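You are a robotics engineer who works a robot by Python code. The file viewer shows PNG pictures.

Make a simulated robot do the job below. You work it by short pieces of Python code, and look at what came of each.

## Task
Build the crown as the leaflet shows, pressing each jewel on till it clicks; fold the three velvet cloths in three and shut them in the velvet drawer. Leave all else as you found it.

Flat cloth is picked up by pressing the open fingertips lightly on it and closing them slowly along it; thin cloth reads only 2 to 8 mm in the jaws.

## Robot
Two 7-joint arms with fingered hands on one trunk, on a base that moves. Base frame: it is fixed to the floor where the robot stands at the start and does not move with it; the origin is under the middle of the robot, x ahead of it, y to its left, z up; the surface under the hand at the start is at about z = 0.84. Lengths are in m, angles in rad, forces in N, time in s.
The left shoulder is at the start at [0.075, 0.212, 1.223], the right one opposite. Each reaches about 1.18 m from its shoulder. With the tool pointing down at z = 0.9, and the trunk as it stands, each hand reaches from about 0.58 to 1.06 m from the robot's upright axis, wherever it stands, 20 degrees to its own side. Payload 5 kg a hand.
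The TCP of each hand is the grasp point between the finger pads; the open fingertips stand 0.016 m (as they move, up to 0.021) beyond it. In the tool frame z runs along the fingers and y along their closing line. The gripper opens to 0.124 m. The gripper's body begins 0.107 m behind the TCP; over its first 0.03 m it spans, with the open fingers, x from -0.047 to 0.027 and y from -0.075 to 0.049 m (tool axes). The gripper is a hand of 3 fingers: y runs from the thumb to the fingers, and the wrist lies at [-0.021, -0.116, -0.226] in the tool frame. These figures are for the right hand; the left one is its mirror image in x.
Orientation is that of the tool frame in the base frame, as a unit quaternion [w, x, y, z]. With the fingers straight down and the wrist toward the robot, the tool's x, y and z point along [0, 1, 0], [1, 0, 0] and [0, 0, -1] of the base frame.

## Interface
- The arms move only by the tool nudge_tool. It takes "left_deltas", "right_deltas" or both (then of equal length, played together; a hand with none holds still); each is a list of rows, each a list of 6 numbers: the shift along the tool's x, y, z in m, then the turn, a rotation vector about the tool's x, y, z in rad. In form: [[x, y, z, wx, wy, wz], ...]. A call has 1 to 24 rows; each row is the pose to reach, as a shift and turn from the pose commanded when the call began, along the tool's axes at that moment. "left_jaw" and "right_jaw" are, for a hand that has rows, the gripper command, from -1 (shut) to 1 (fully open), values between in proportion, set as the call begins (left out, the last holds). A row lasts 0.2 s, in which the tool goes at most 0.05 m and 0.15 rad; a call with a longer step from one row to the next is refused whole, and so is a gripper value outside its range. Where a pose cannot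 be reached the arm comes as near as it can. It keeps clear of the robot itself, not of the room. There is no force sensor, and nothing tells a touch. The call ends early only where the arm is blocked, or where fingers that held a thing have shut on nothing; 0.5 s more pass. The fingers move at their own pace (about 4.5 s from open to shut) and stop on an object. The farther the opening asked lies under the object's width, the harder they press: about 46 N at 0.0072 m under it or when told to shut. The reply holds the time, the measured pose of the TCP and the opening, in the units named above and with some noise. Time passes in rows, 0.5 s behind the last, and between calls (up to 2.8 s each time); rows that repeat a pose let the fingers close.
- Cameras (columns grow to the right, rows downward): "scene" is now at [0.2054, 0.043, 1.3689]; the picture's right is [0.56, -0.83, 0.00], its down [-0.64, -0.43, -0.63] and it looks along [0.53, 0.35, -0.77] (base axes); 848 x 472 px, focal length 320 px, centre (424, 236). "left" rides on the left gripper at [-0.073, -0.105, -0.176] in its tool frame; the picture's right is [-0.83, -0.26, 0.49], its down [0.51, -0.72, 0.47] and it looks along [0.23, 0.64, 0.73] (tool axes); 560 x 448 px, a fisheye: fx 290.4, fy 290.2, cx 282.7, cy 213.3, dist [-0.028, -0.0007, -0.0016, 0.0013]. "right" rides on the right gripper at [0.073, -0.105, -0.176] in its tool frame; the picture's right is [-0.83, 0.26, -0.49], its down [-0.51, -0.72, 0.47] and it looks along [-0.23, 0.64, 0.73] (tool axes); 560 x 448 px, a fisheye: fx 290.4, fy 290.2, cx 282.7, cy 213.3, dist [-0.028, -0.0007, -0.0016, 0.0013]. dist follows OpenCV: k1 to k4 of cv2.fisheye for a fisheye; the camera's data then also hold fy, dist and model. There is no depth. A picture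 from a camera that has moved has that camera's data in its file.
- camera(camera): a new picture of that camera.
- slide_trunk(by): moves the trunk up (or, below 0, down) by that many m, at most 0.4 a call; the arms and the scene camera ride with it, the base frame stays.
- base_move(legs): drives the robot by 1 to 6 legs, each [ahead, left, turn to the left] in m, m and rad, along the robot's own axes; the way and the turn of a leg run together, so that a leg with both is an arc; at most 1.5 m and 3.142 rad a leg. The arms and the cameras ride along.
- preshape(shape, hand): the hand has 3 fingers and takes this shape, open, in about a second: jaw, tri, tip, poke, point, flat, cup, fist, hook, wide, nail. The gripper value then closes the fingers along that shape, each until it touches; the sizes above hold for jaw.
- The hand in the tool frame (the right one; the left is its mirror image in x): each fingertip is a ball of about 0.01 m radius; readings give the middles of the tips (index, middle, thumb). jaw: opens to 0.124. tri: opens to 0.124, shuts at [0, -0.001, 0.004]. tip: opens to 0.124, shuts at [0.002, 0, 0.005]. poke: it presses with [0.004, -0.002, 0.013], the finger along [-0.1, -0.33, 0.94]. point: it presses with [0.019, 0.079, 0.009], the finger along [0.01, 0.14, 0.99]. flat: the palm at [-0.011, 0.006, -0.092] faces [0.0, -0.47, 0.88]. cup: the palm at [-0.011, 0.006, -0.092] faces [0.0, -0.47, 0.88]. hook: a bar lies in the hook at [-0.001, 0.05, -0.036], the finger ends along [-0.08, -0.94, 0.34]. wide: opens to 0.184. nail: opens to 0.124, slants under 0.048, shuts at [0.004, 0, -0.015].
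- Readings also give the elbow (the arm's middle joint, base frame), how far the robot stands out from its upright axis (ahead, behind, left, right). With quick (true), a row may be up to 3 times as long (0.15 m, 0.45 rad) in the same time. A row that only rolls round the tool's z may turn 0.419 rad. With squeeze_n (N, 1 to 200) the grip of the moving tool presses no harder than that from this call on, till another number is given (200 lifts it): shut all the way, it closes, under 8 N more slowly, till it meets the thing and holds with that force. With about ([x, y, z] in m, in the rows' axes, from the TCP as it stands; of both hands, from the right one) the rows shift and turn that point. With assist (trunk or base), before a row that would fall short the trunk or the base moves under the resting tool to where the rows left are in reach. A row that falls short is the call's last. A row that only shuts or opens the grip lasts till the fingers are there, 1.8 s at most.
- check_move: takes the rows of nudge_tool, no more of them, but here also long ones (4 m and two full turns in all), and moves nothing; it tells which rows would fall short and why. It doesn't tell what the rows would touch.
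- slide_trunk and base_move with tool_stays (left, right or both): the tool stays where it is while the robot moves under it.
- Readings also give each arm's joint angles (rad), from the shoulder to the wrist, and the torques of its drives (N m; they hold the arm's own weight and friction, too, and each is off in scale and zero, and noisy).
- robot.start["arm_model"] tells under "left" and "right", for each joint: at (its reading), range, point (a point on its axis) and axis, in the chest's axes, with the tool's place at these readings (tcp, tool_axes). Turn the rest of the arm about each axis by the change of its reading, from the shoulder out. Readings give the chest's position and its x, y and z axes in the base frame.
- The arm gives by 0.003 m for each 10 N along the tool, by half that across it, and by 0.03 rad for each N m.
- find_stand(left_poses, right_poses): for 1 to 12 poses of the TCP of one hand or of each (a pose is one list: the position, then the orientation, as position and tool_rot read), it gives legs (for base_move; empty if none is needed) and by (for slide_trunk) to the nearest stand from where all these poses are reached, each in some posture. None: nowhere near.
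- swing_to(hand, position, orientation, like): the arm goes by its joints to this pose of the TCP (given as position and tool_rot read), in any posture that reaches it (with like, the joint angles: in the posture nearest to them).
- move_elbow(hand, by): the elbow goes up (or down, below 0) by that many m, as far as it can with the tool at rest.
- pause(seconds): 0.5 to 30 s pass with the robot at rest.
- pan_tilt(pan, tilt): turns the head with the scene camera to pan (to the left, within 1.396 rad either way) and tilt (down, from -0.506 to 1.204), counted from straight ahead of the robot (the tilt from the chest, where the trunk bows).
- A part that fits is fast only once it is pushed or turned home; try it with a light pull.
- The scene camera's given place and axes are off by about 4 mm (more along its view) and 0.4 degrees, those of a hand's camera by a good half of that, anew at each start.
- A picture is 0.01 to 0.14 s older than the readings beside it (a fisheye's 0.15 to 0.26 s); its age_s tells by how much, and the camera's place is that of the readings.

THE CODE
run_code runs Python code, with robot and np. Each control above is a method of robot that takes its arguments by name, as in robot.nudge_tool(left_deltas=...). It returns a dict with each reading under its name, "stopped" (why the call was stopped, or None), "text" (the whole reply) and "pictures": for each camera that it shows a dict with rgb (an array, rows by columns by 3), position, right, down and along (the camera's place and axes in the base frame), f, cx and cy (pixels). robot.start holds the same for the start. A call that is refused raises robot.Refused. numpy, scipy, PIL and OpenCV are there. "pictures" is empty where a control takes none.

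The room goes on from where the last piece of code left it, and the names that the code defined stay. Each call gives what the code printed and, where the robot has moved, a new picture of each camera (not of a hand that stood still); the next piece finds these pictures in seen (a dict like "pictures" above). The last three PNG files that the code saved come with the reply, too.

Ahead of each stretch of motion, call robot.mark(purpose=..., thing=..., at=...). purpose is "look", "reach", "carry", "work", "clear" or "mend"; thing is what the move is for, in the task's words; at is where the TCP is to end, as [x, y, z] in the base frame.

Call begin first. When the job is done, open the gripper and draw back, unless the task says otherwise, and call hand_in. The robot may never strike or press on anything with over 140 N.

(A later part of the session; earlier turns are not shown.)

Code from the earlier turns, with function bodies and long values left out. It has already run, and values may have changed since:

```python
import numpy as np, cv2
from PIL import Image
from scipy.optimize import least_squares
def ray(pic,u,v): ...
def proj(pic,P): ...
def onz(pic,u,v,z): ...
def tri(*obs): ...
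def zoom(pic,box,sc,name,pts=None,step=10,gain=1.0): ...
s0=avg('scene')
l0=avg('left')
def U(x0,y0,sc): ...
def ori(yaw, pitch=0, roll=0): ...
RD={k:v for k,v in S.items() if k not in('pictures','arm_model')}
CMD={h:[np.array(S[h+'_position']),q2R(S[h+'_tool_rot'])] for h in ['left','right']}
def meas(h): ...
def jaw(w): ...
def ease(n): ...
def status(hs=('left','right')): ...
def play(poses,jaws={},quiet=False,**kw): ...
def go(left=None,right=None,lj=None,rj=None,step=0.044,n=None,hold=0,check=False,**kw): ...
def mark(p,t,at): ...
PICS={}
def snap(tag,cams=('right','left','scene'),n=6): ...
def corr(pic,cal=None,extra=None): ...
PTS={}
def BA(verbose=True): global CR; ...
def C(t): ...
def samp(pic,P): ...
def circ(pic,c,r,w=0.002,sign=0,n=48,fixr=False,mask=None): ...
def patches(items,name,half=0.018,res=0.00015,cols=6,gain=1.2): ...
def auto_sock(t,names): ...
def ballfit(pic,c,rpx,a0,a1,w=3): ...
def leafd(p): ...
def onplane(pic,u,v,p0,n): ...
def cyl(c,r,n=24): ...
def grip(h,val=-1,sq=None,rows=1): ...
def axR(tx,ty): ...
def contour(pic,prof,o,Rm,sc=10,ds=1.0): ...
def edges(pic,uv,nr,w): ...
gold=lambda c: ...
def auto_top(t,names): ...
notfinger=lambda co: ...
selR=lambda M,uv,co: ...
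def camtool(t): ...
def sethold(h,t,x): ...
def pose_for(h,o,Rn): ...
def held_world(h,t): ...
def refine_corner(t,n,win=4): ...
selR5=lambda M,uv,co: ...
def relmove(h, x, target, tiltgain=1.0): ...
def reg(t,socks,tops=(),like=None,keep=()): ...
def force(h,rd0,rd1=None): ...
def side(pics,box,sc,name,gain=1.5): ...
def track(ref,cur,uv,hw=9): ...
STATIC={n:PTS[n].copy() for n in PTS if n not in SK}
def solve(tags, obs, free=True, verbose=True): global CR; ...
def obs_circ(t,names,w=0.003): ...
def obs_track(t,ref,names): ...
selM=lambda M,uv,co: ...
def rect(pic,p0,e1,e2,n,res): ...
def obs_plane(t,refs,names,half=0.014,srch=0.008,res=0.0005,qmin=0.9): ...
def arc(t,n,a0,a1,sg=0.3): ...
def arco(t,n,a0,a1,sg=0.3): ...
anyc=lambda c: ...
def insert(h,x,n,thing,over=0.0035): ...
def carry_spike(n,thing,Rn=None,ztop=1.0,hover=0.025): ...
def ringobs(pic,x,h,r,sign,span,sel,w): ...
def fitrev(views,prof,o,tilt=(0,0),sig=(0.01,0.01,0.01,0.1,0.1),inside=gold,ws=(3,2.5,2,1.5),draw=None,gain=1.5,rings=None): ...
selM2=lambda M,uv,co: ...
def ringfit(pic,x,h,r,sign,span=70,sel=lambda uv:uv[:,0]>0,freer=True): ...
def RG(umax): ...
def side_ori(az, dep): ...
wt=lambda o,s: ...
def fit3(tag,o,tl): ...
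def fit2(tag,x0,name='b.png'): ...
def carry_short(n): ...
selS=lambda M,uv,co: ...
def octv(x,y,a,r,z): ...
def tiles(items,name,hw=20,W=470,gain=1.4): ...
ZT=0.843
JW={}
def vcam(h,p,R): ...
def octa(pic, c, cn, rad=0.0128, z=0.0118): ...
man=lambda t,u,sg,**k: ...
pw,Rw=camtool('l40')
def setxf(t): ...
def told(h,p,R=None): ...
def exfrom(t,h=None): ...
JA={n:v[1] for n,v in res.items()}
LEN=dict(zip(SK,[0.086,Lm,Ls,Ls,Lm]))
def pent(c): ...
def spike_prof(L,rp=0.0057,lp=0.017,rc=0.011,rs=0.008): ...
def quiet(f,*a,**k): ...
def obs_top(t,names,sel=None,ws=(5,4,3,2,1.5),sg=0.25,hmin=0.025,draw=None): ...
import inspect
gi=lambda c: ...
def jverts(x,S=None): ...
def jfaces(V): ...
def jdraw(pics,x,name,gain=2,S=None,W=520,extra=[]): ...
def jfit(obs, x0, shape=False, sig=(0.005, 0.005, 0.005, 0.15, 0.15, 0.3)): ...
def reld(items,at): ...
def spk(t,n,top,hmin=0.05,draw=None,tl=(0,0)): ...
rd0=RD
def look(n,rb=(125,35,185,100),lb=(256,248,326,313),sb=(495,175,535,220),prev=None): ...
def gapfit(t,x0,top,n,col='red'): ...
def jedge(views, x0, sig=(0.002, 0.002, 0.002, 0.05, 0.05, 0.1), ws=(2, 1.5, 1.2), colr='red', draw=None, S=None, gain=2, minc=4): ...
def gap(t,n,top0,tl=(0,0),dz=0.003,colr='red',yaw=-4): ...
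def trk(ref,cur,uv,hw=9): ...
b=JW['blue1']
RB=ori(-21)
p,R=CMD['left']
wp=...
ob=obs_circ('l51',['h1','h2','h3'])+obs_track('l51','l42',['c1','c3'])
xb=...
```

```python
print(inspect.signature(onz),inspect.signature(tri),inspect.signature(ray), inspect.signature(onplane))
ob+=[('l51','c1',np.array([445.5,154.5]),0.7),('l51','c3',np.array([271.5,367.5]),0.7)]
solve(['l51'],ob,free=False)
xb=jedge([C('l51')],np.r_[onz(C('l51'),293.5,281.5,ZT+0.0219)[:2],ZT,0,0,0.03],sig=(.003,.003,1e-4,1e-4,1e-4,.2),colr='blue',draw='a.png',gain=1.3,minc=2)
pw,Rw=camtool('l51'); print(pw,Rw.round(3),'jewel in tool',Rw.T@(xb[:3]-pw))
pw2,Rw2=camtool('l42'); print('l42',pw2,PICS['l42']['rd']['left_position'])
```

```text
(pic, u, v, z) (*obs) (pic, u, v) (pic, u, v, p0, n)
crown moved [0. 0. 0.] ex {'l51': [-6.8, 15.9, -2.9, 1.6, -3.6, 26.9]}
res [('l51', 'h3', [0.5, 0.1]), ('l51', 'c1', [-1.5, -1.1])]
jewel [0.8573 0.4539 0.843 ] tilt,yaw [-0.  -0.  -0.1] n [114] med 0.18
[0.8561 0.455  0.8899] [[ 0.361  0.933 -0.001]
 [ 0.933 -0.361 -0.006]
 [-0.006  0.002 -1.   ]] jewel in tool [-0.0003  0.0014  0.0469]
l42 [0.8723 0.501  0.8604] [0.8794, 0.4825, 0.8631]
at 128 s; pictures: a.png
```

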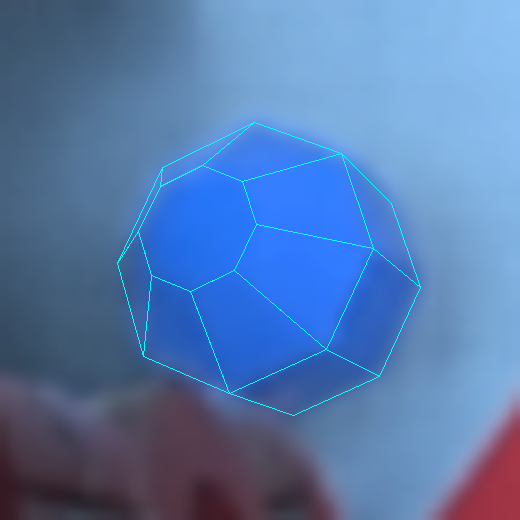

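```python
setxf('l51')
def pick(xb,yaw,tgt=(-0.0015,0.0,0.0172),op=0.034,pitch=0):
    R=ori(yaw,pitch); pw=xb[:3]-R@np.array(tgt); p,Rt=told('left',pw,R); p0=CMD['left'][0]
    go(left=[(np.r_[p[:2],(p[2]+p0[2])/2],Rt),(p,Rt)],lj=jaw(op),step=0.012)
    grip('left',-1,20)
pick(xb,-22.3)
snap(52); exfrom('l52')
zoom(l52,(230,220,370,350),7,'a.png',gain=1.3)
```

```text
t 129.2
left pos [0.8643 0.4359 0.8638] err mm [-0.3921  0.1998  1.2305] rot err deg [-0.29 -0.05  0.27] open 0.0319
t 130.7
left pos [0.8646 0.4354 0.8641] err mm [-0.0921 -0.3002  1.5305] rot err deg [-0.32 -0.21  0.33] open 0.0133
[[-0.0014, 0.0185, 0.0061], [0.0114, -0.005, -0.0659], [0.0014, -0.0201, 0.0034]]
at 131 s; pictures: scene, left, a.png
```

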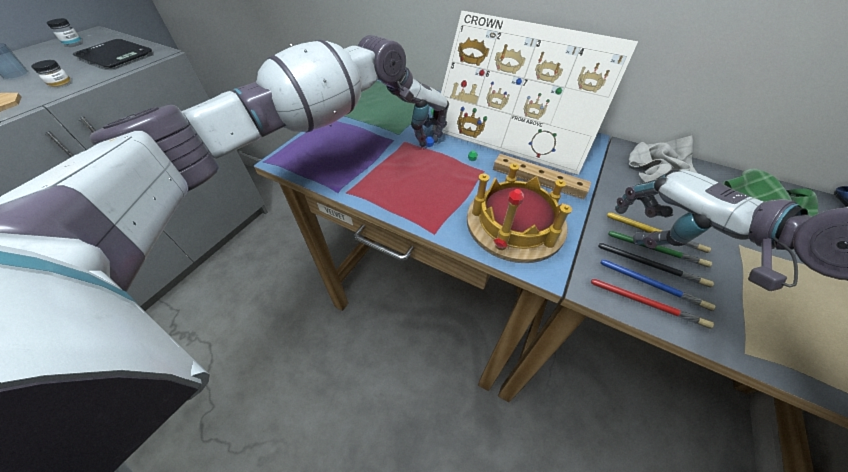

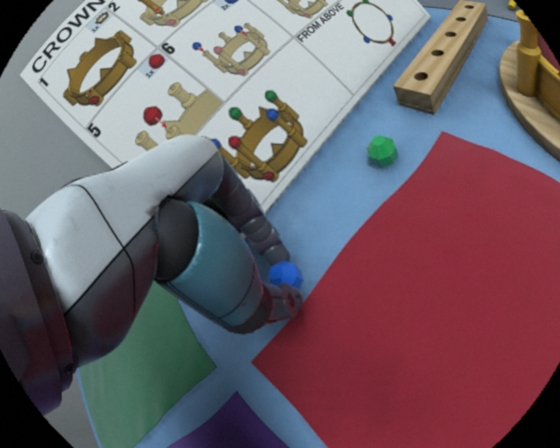

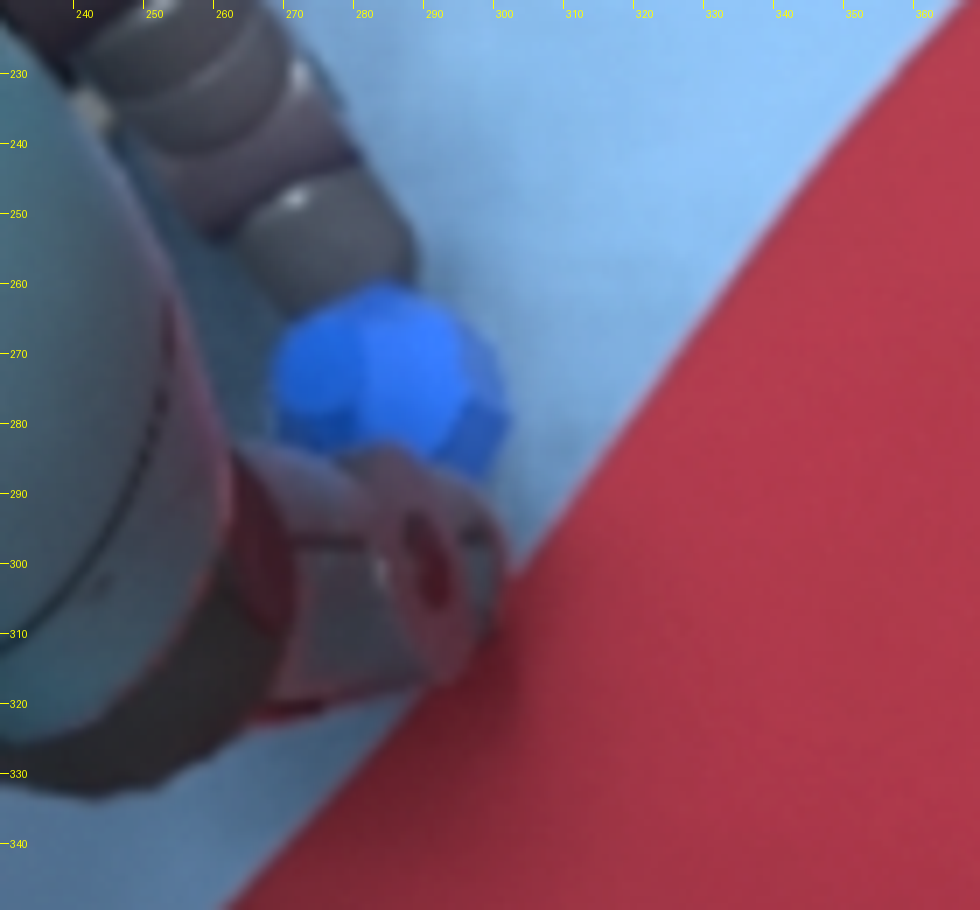

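```python
ob=obs_circ('l52',['h1','h2','h3'])+obs_track('l52','l51',['c1','c3']); solve(['l52'],ob,free=False)
xh=jedge([C('l52')],np.r_[onz(C('l52'),274.5,273,ZT+0.0219)[:2],ZT,0,0,0.0],sig=(.003,.003,1e-4,.02,.02,.2),colr='blue',draw='a.png',gain=1.3,minc=2)
sethold('left','l52',xh[:5])
# the red one, the same way
pw,Rw=camtool('l44'); xr_=jedge([C('l44')],np.r_[0.63,0.1287,pw[2]-0.0174,0,0,np.radians(-6)],sig=(.003,.003,1e-4,.02,.02,.2),colr='red',draw='b.png',gain=2,minc=2); print('red in tool',Rw.T@(xr_[:3]-pw))
def spk2(ts,n,top,draw=None,hmin=0.2):
    L=LEN[n]; x=fitrev([(C(t),lambda M,uv,co:(M[:,2]>max(0.012,L-hmin))) for t in ts],spike_prof(L)[3:],np.array(top)-[0,0,L],sig=(.002,.002,.001,.1,.1),inside=gi,draw=draw)
    return x[:3]+axR(*x[3:])[:,2]*L,x[3:]
print(spk2(['r43','l43','s43'],'R',PTS['TR'],'c.png'))
```

```text
skip l52 c1 0
skip l52 c3 0
crown moved [0. 0. 0.] ex {'l52': [-6.4, 16.8, -3.3, 3.8, -3.5, 23.2]}
res []
jewel [0.8582 0.4547 0.843 ] tilt,yaw [-0.9 -1.4 -6.5] n [114] med 0.23
held (array([-0.0009,  0.0003,  0.0183]), array([ 0.0027, -0.0244, -0.9997]))
jewel [0.6301 0.1291 0.9902] tilt,yaw [ 0.1 -0.4 -6.5] n [84] med 0.19
red in tool [-0.0013  0.0015  0.0174]
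fit o [0.6899 0.0522 0.8975] tilt deg [0.59 0.02] sd mm/deg [0.23 0.28 0.12 0.34 0.29] n [108, 55, 45] med 0.32
(array([0.6899, 0.0516, 0.959 ]), array([0.0104, 0.0003]))
at 131 s; pictures: a.png, b.png, c.png
```

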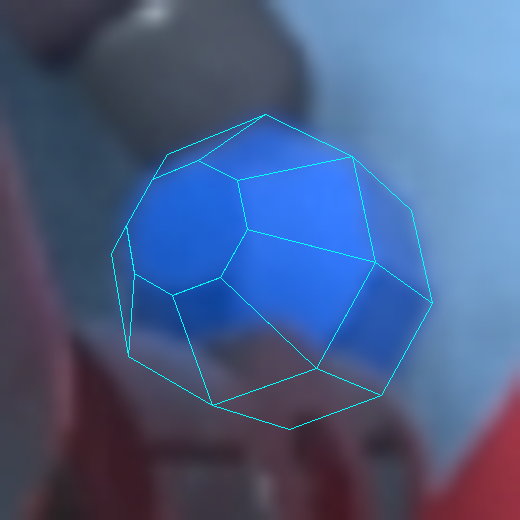

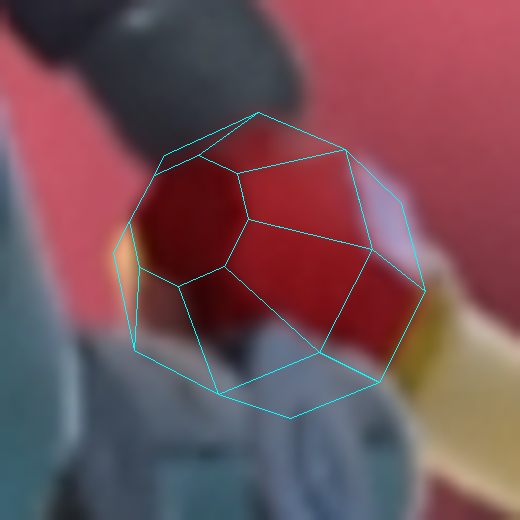

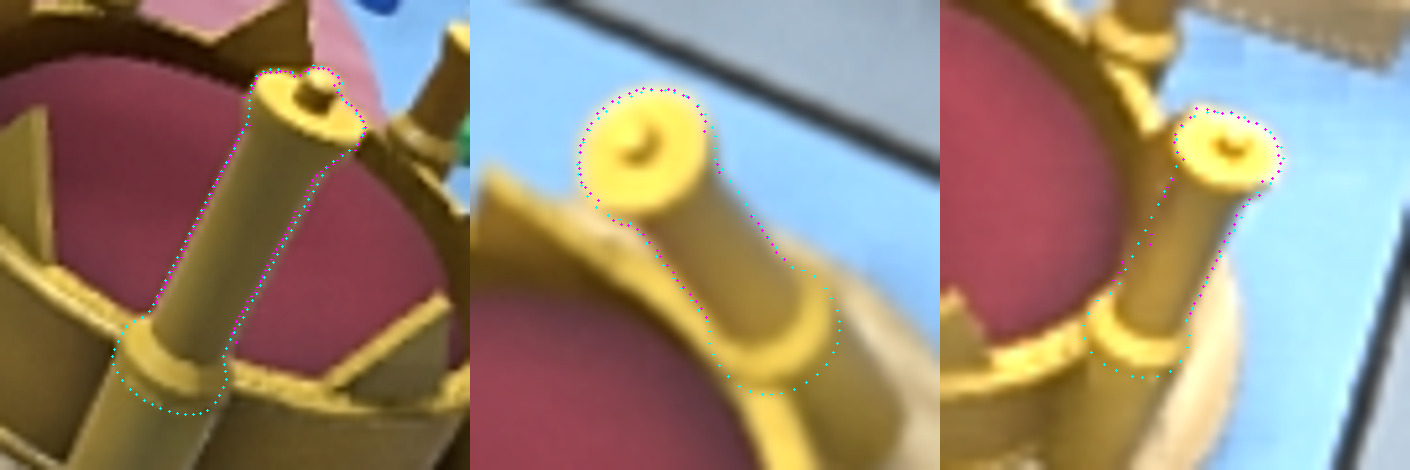

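```python
topR=np.array([0.6899,0.0516,0.959])
mark('carry','blue jewel',topR+[0,0,0.018])
p,R=CMD['left']; setxf('l44'); 
pt=topR+[0.0014,-0.0072,0.0219]+[0.001,0.001,0.012]+[-0.001,0,0]
Rt=told('left',topR,ori(-25))[1]
wp=[p+[-0.002,-0.002,0.03],([0.80,0.32,0.99],Rt),(pt+[0.012,0.03,0.035],Rt),(pt,Rt)]
go(left=wp,check=True)
go(left=wp)
look(53,rb=(160,100,240,190),sb=(545,180,590,230),prev=44)
```

```text
14 rows: every row is in reach
left fingertips at the last pose, as now bent (base frame): [[0.706, 0.036, 0.987], [0.691, 0.059, 1.058], [0.674, 0.055, 0.989]]
t 134.0
left pos [0.6909 0.0452 0.9933] err mm [-0.4 -0.2  0.4] rot err deg [-0.06 -0.15  0.08] open 0.0133
at 134 s; pictures: scene, left, a.png
```

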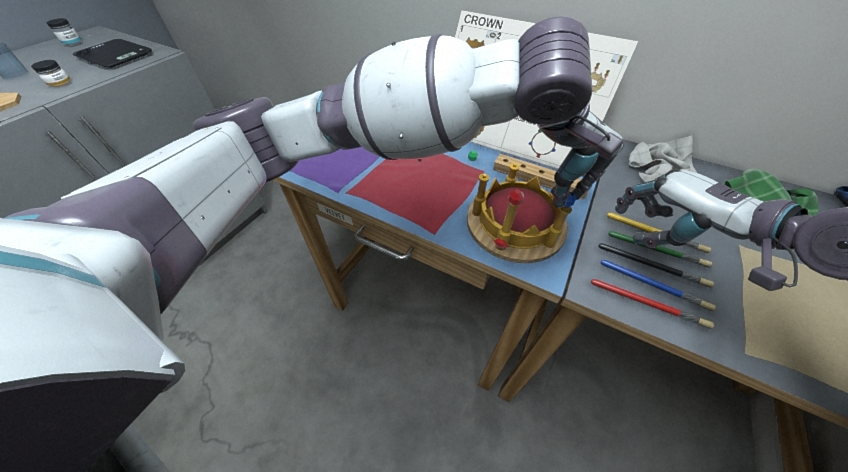

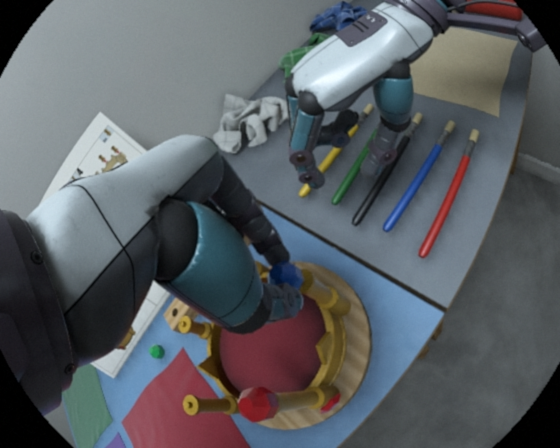

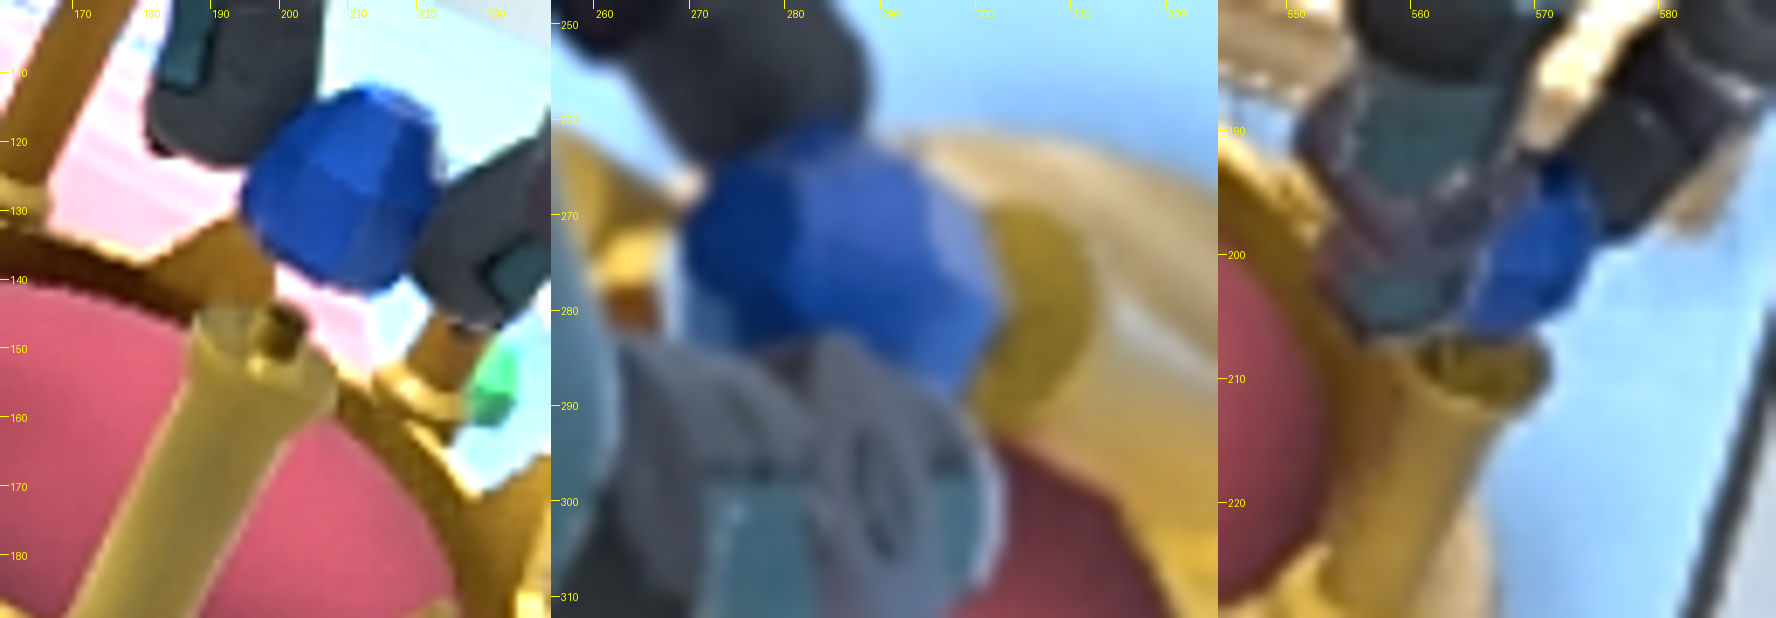

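```python
print({n:proj(C('l53'),PTS[n]).round(1).tolist() for n in ['TL','TBL','TR']})
zoom(l53,(160,240,360,430),5,'c.png',gain=1.3,pts=[proj(C('l53'),PTS[n]) for n in ['TL','TBL','TR','F','R']]+[proj(C('l53'),STATIC[n]) for n in ['c1','h1','h2']])
xr=jedge([C('r53')],np.r_[topR+[0,0,0.0135],0,0,np.radians(-8)],sig=(.002,1e-4,.002,.02,.03,.15),colr='blue',draw='a.png',ws=(3,2,1.5,1.2))
tr=spk('r53','R',topR,draw='b.png'); print(tr)
```

```text
{'TL': [190.1, 407.5], 'TBL': [183.8, 326.3], 'TR': [300.8, 283.4]}
jewel [0.6886 0.0516 0.9736] tilt,yaw [ 0.  -0.4 -7.6] n [96] med 0.19
fit o [0.6907 0.0525 0.8965] tilt deg [ 0.08 -0.22] sd mm/deg [0.58 1.43 0.6  0.52 0.29] n [106] med 0.36
[0.6905 0.0524 0.958 ]
at 134 s; pictures: c.png, a.png, b.png
```

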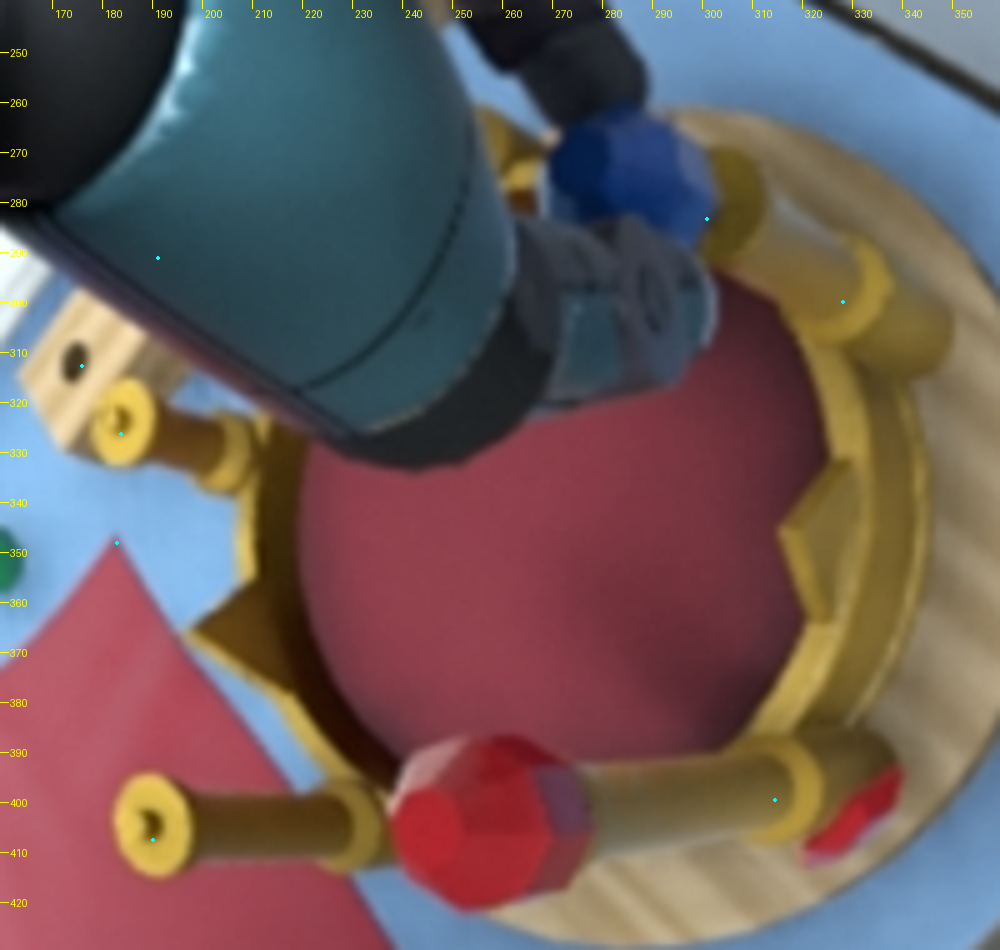

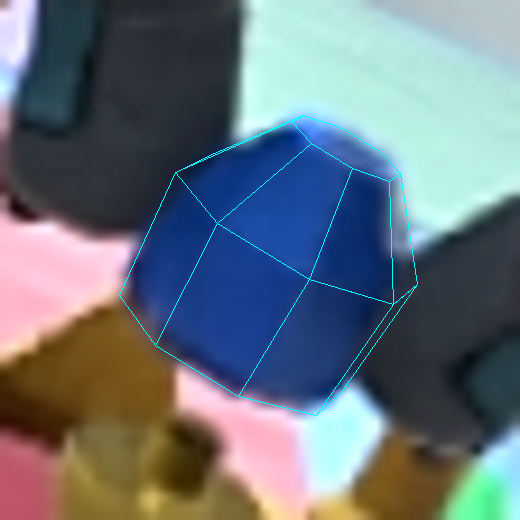

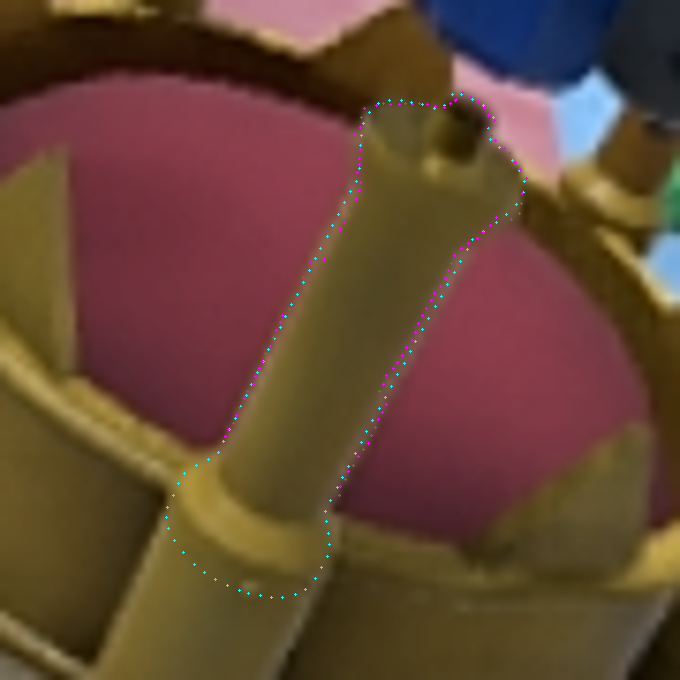

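```python
def arc(t,pts,c0,r=0.0105):
    pic=C(t); P=np.array([onz(pic,u,v,c0[2]) for u,v in pts])[:,:2]
    s=least_squares(lambda c:np.linalg.norm(P-c,axis=1)-r,c0[:2]); print('arc res mm',(s.fun*1000).round(2)); return np.r_[s.x,c0[2]]
u=U(160,240,5)
ob=man('l53',u,0.4,TL=(153,825),TBL=(123,421),h1=(75,362),c1=(117,535))
# disc arc from the earlier tile (origin 256,248; scale 9.54; x offset 551)
k=620/65; a=[((X-551)/k+256-.5,Y/k+248-.5) for X,Y in ((1010,203),(1065,222),(1092,265),(1098,310),(1085,365),(1050,412),(1005,432))]
c=arc('l53',a,topR); ob.append(('l53','TR',proj(C('l53'),c),0.3))
solve(['l53'],ob,free=False)
tl_=arc('l53',a,topR); o,_=held_world('left','l53')
xl=jedge([C('l53')],np.r_[o,0,0,np.radians(-8)],sig=(.002,.002,1e-4,.01,.01,.15),colr='blue',draw='a.png',minc=2)
print(o,tl_)
d=reld([('r53',xr[:3],tr),('l53',xl[:3],tl_)],topR)
```

```text
arc res mm [ 0.15  0.17 -0.14 -0.2   0.03  0.31 -0.04]
crown moved [ 0. -0. -0.] ex {'l53': [3.2, 9.6, 0.8, -7.3, 18.0, 28.3]}
res [('l53', 'TBL', [-0.0, 0.4]), ('l53', 'h1', [1.1, -0.7]), ('l53', 'c1', [-0.6, 0.1])]
arc res mm [ 0.29  0.21 -0.17 -0.25  0.02  0.37  0.09]
jewel [0.6897 0.0567 0.9733] tilt,yaw [ 0.4  0.3 -7.6] n [79] med 0.19
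[0.6903 0.056  0.9734] [0.6898 0.0513 0.959 ]
jewel - top mm [ 1.02  5.84 13.06] res px [ 0.09 -0.    0.05  0.06]
at 134 s; pictures: a.png
```

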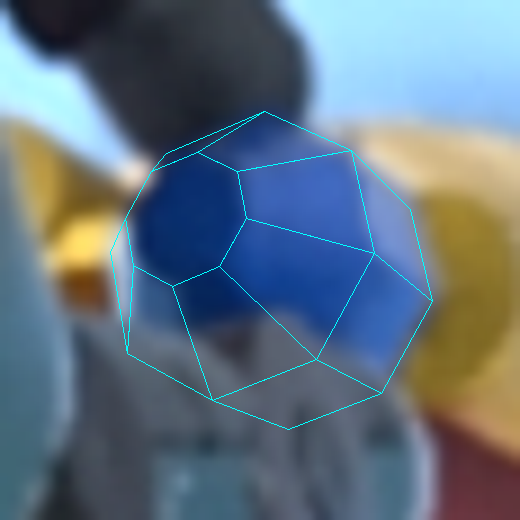

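```python
mark('work','blue jewel',topR+[0,0,0.018])
p,R=CMD['left']; rd0=RD; zc=p[2]-d[2]
go(left=[p-[d[0],d[1],0.003],p-[d[0],d[1],0.007],p-[d[0],d[1],d[2]+0.004]],step=0.005,lj=-1,squeeze_n=35)
force('left',rd0)
look(54,rb=(170,110,240,180),sb=(545,180,590,230))
```

```text
t 135.4
left pos [0.6896 0.0394 0.9826] err mm [-0.6848 -0.16    6.7564] rot err deg [-0.23 -0.52  0.08] open 0.0122
push force on the world ~ [  0.5  -1.4 -12.7] dtau [-7.48  0.29 -6.91 -1.18  0.71 -0.93 -0.11]
at 135 s; pictures: scene, left, a.png
```

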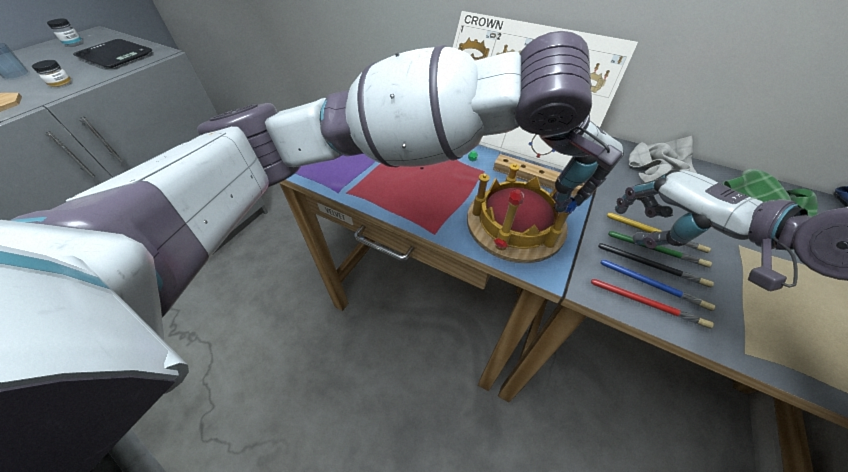

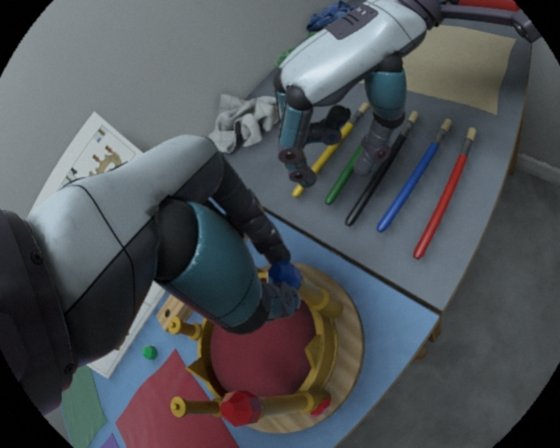

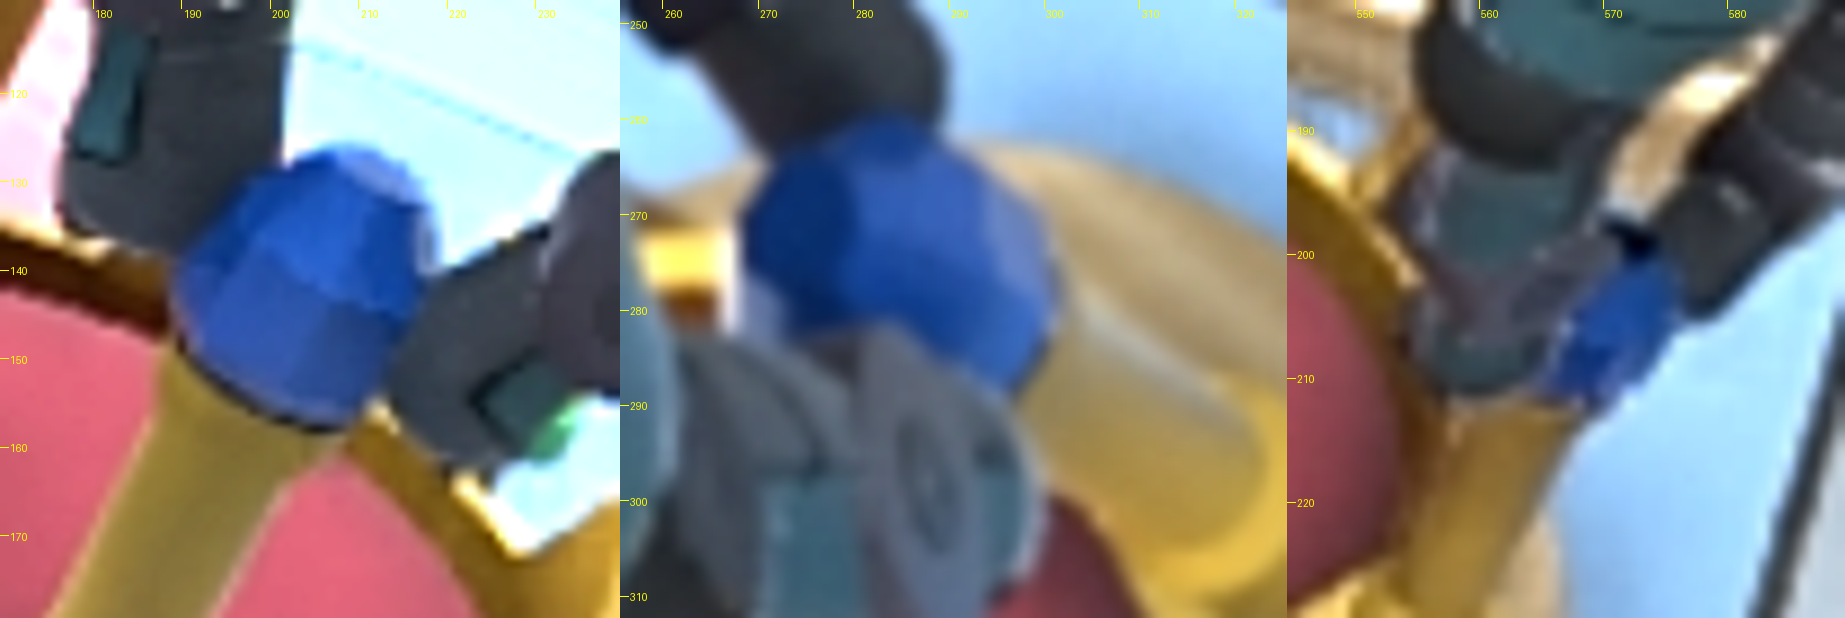

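```python
p,R=CMD['left']; zt=meas('left')[0][2]
go(left=[p+[0.0005,0,-0.0185]],step=0.005,lj=-1,squeeze_n=50)
force('left',rd0)
look(55,rb=(170,110,240,180),sb=(545,180,590,230))
def rel(ref,ts,items):
    for nm,uv,hw in items: print(nm,[(t,*[np.round(v,2).tolist() for v in trk(PICS[ref],PICS[t],np.array(uv,float),hw)]) for t in ts])
rel('r54',['r55'],(('jewel',(204,139),11),('neck',(195,162),12),('collar',(170,207),13),('TL',(177,93),8)))
```

```text
t 136.6
left pos [0.6887 0.0382 0.9794] err mm [-2.0848 -1.36   22.0564] rot err deg [-0.63 -1.18  0.08] open 0.0163
push force on the world ~ [  3.3  -1.2 -40.3] dtau [-24.64   3.58 -20.55  -6.27   1.92  -3.56  -0.55]
jewel [('r55', [3.36, 5.08], 0.9900000095367432)]
neck [('r55', [3.1, 3.67], 0.949999988079071)]
collar [('r55', [1.72, 1.41], 0.9800000190734863)]
TL [('r55', [1.71, 1.6], 0.9200000166893005)]
at 137 s; pictures: scene, left, a.png
```

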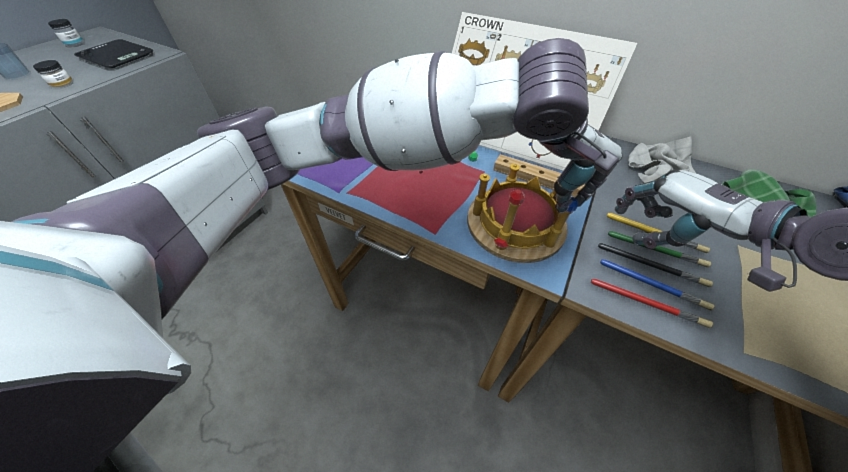

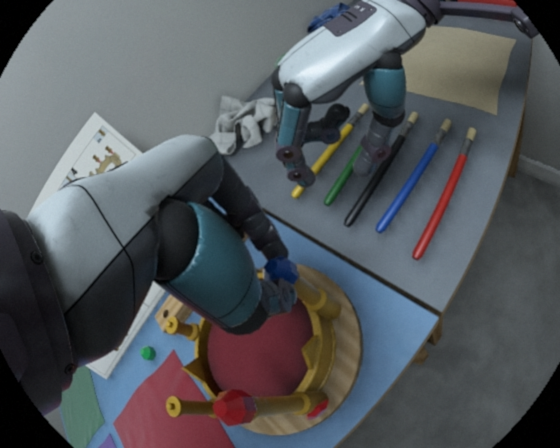

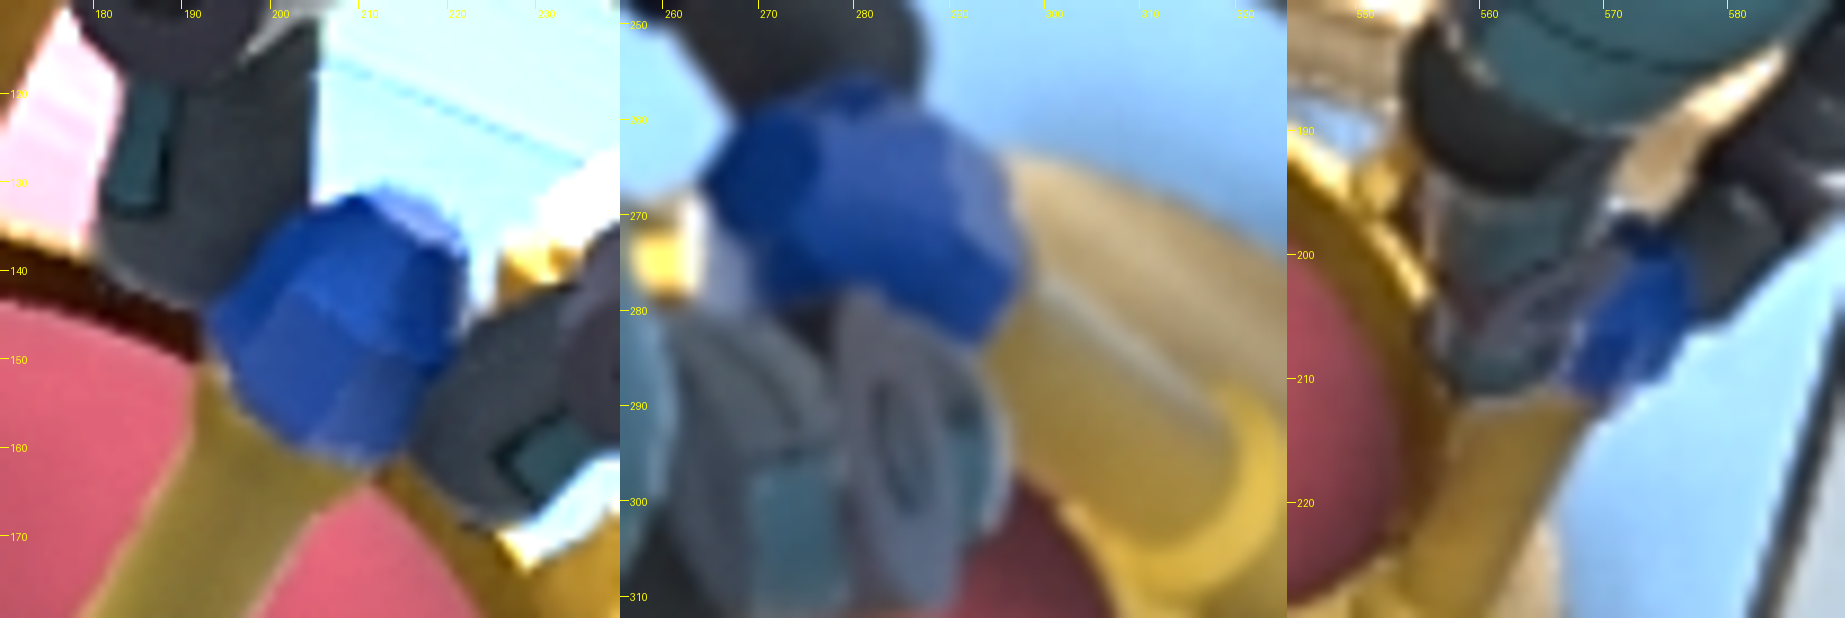

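```python
p,R=CMD['left']
go(left=[[p[0]-0.0005,p[1],0.9845]],step=0.009,lj=-1,squeeze_n=20)
look(56,rb=(150,110,240,225),sb=(540,185,590,245))
rel('r54',['r56'],(('jewel',(204,139),11),('neck',(195,162),12),('collar',(170,207),13),('TL',(177,93),8)))
```

```text
t 138.1
left pos [0.6898 0.0392 0.9844] err mm [-0.4848 -0.36   -0.1   ] rot err deg [-0.06 -0.15  0.08] open 0.0137
jewel [('r56', [0.55, -0.97], 1.0)]
neck [('r56', [0.75, -1.86], 0.949999988079071)]
collar [('r56', [0.29, -1.93], 0.9700000286102295)]
TL [('r56', [-0.46, -0.79], 0.9900000095367432)]
at 138 s; pictures: scene, right, left, a.png
```

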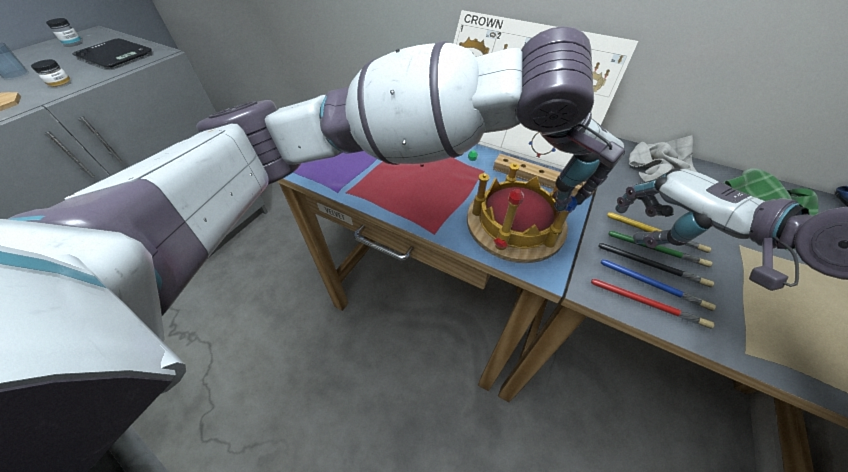

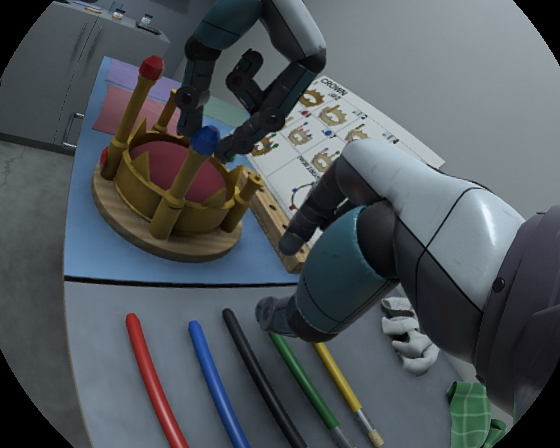

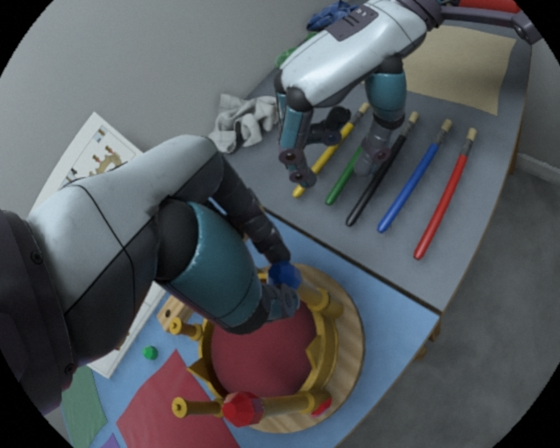

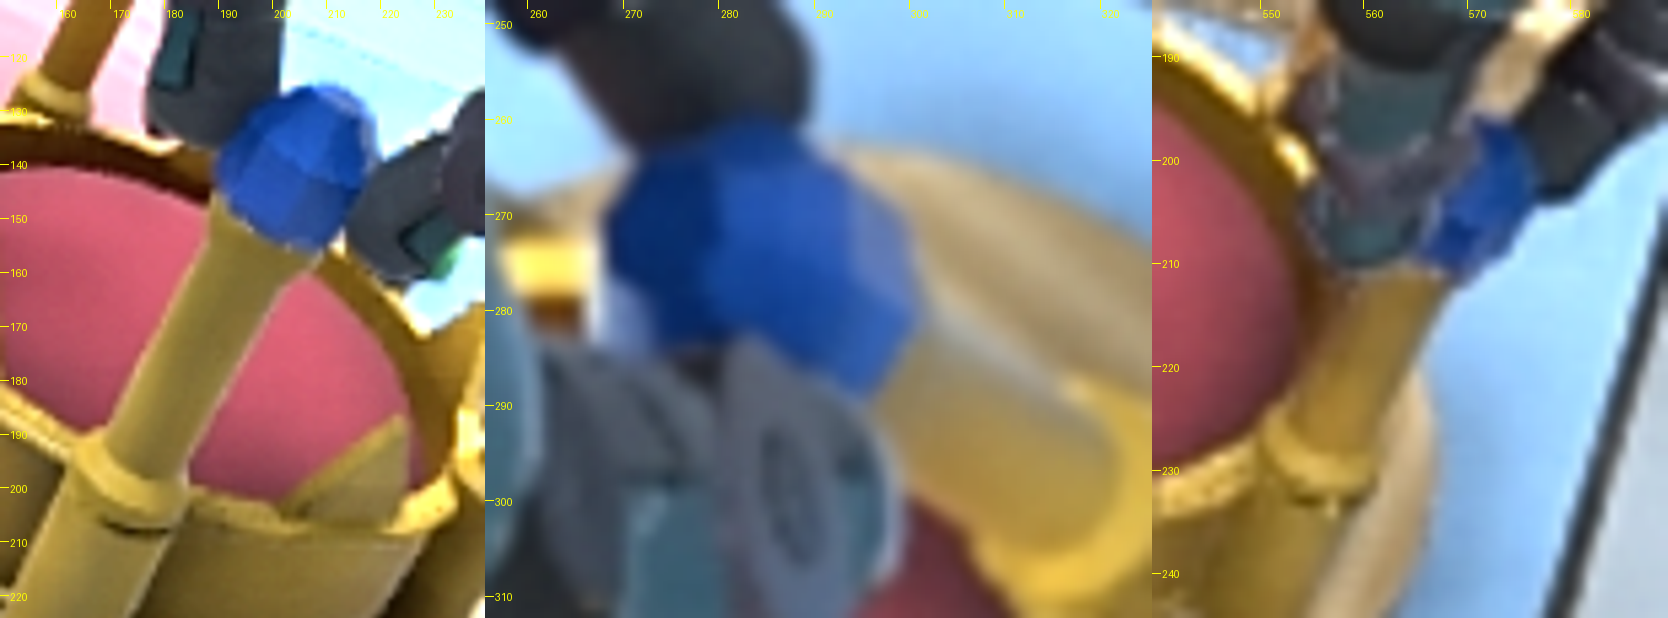

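```python
p,R=CMD['left']
go(left=[p+[0,0,-0.005]],step=0.005)
mark('clear','blue jewel',topR+[0,0,0.07])
p,R=CMD['left']
play({'left':[(p+[0,0,0.002],R)]},{'left':jaw(0.043)})
print({k:v for k,v in RD.items() if k not in ('pictures','text') and 'joint' not in k})
zoom(s0,(330,40,500,170),7,'b.png',gain=1.2)
Image.fromarray(l0['rgb']).resize((1120,896),Image.BICUBIC).save('c.png')
```

```text
t 139.0
left pos [0.6904 0.0398 0.9819] err mm [0.1152 0.24   2.4   ] rot err deg [-0.25 -0.27  0.08] open 0.0125
t 139.7
left pos [0.6902 0.0399 0.982 ] err mm [-0.0848  0.34    0.5   ] rot err deg [-0.12 -0.05  0.08] open 0.0163
{'stopped': None, 't': 139.7, 'left_position': [0.6902, 0.0399, 0.982], 'left_tool_rot': [0.007, 0.85, 0.526, 0.006], 'left_opening': 0.0163, 'left_shape': 'tip', 'left_fingertips': [[-0.0046, 0.0197, 0.0058], [0.0119, -0.0029, -0.0707], [0.0037, -0.022, 0.004]], 'left_elbow': [0.4271, 0.4988, 1.0679], 'right_position': [0.7494, -0.0598, 0.9399], 'right_tool_rot': [0.057, 0.253, 0.943, 0.211], 'right_opening': 0.0426, 'right_shape': 'tip', 'right_fingertips': [[0.0014, 0.0296, 0.0047], [-0.0138, -0.0053, -0.0573], [0.0001, -0.031, 0.0034]], 'right_elbow': [0.3641, -0.567, 1.077], 'trunk travel left (down, up)': [-0.418, 0.146], 'robot x, y, heading': [0.0025, 0.0034, -0.003], 'stands out': [0.79, 0.26, 0.6, 0.66], 'chest position': [0.0577, 0.0, 1.232], 'chest axes': [[0.879, 0.0, -0.4769], [0.0, 1.0, 0.0], [0.4769, 0.0, 0.879]], 'head pan, tilt': [0.592, 0.883]}
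at 140 s; pictures: scene, left, b.png, c.png
```

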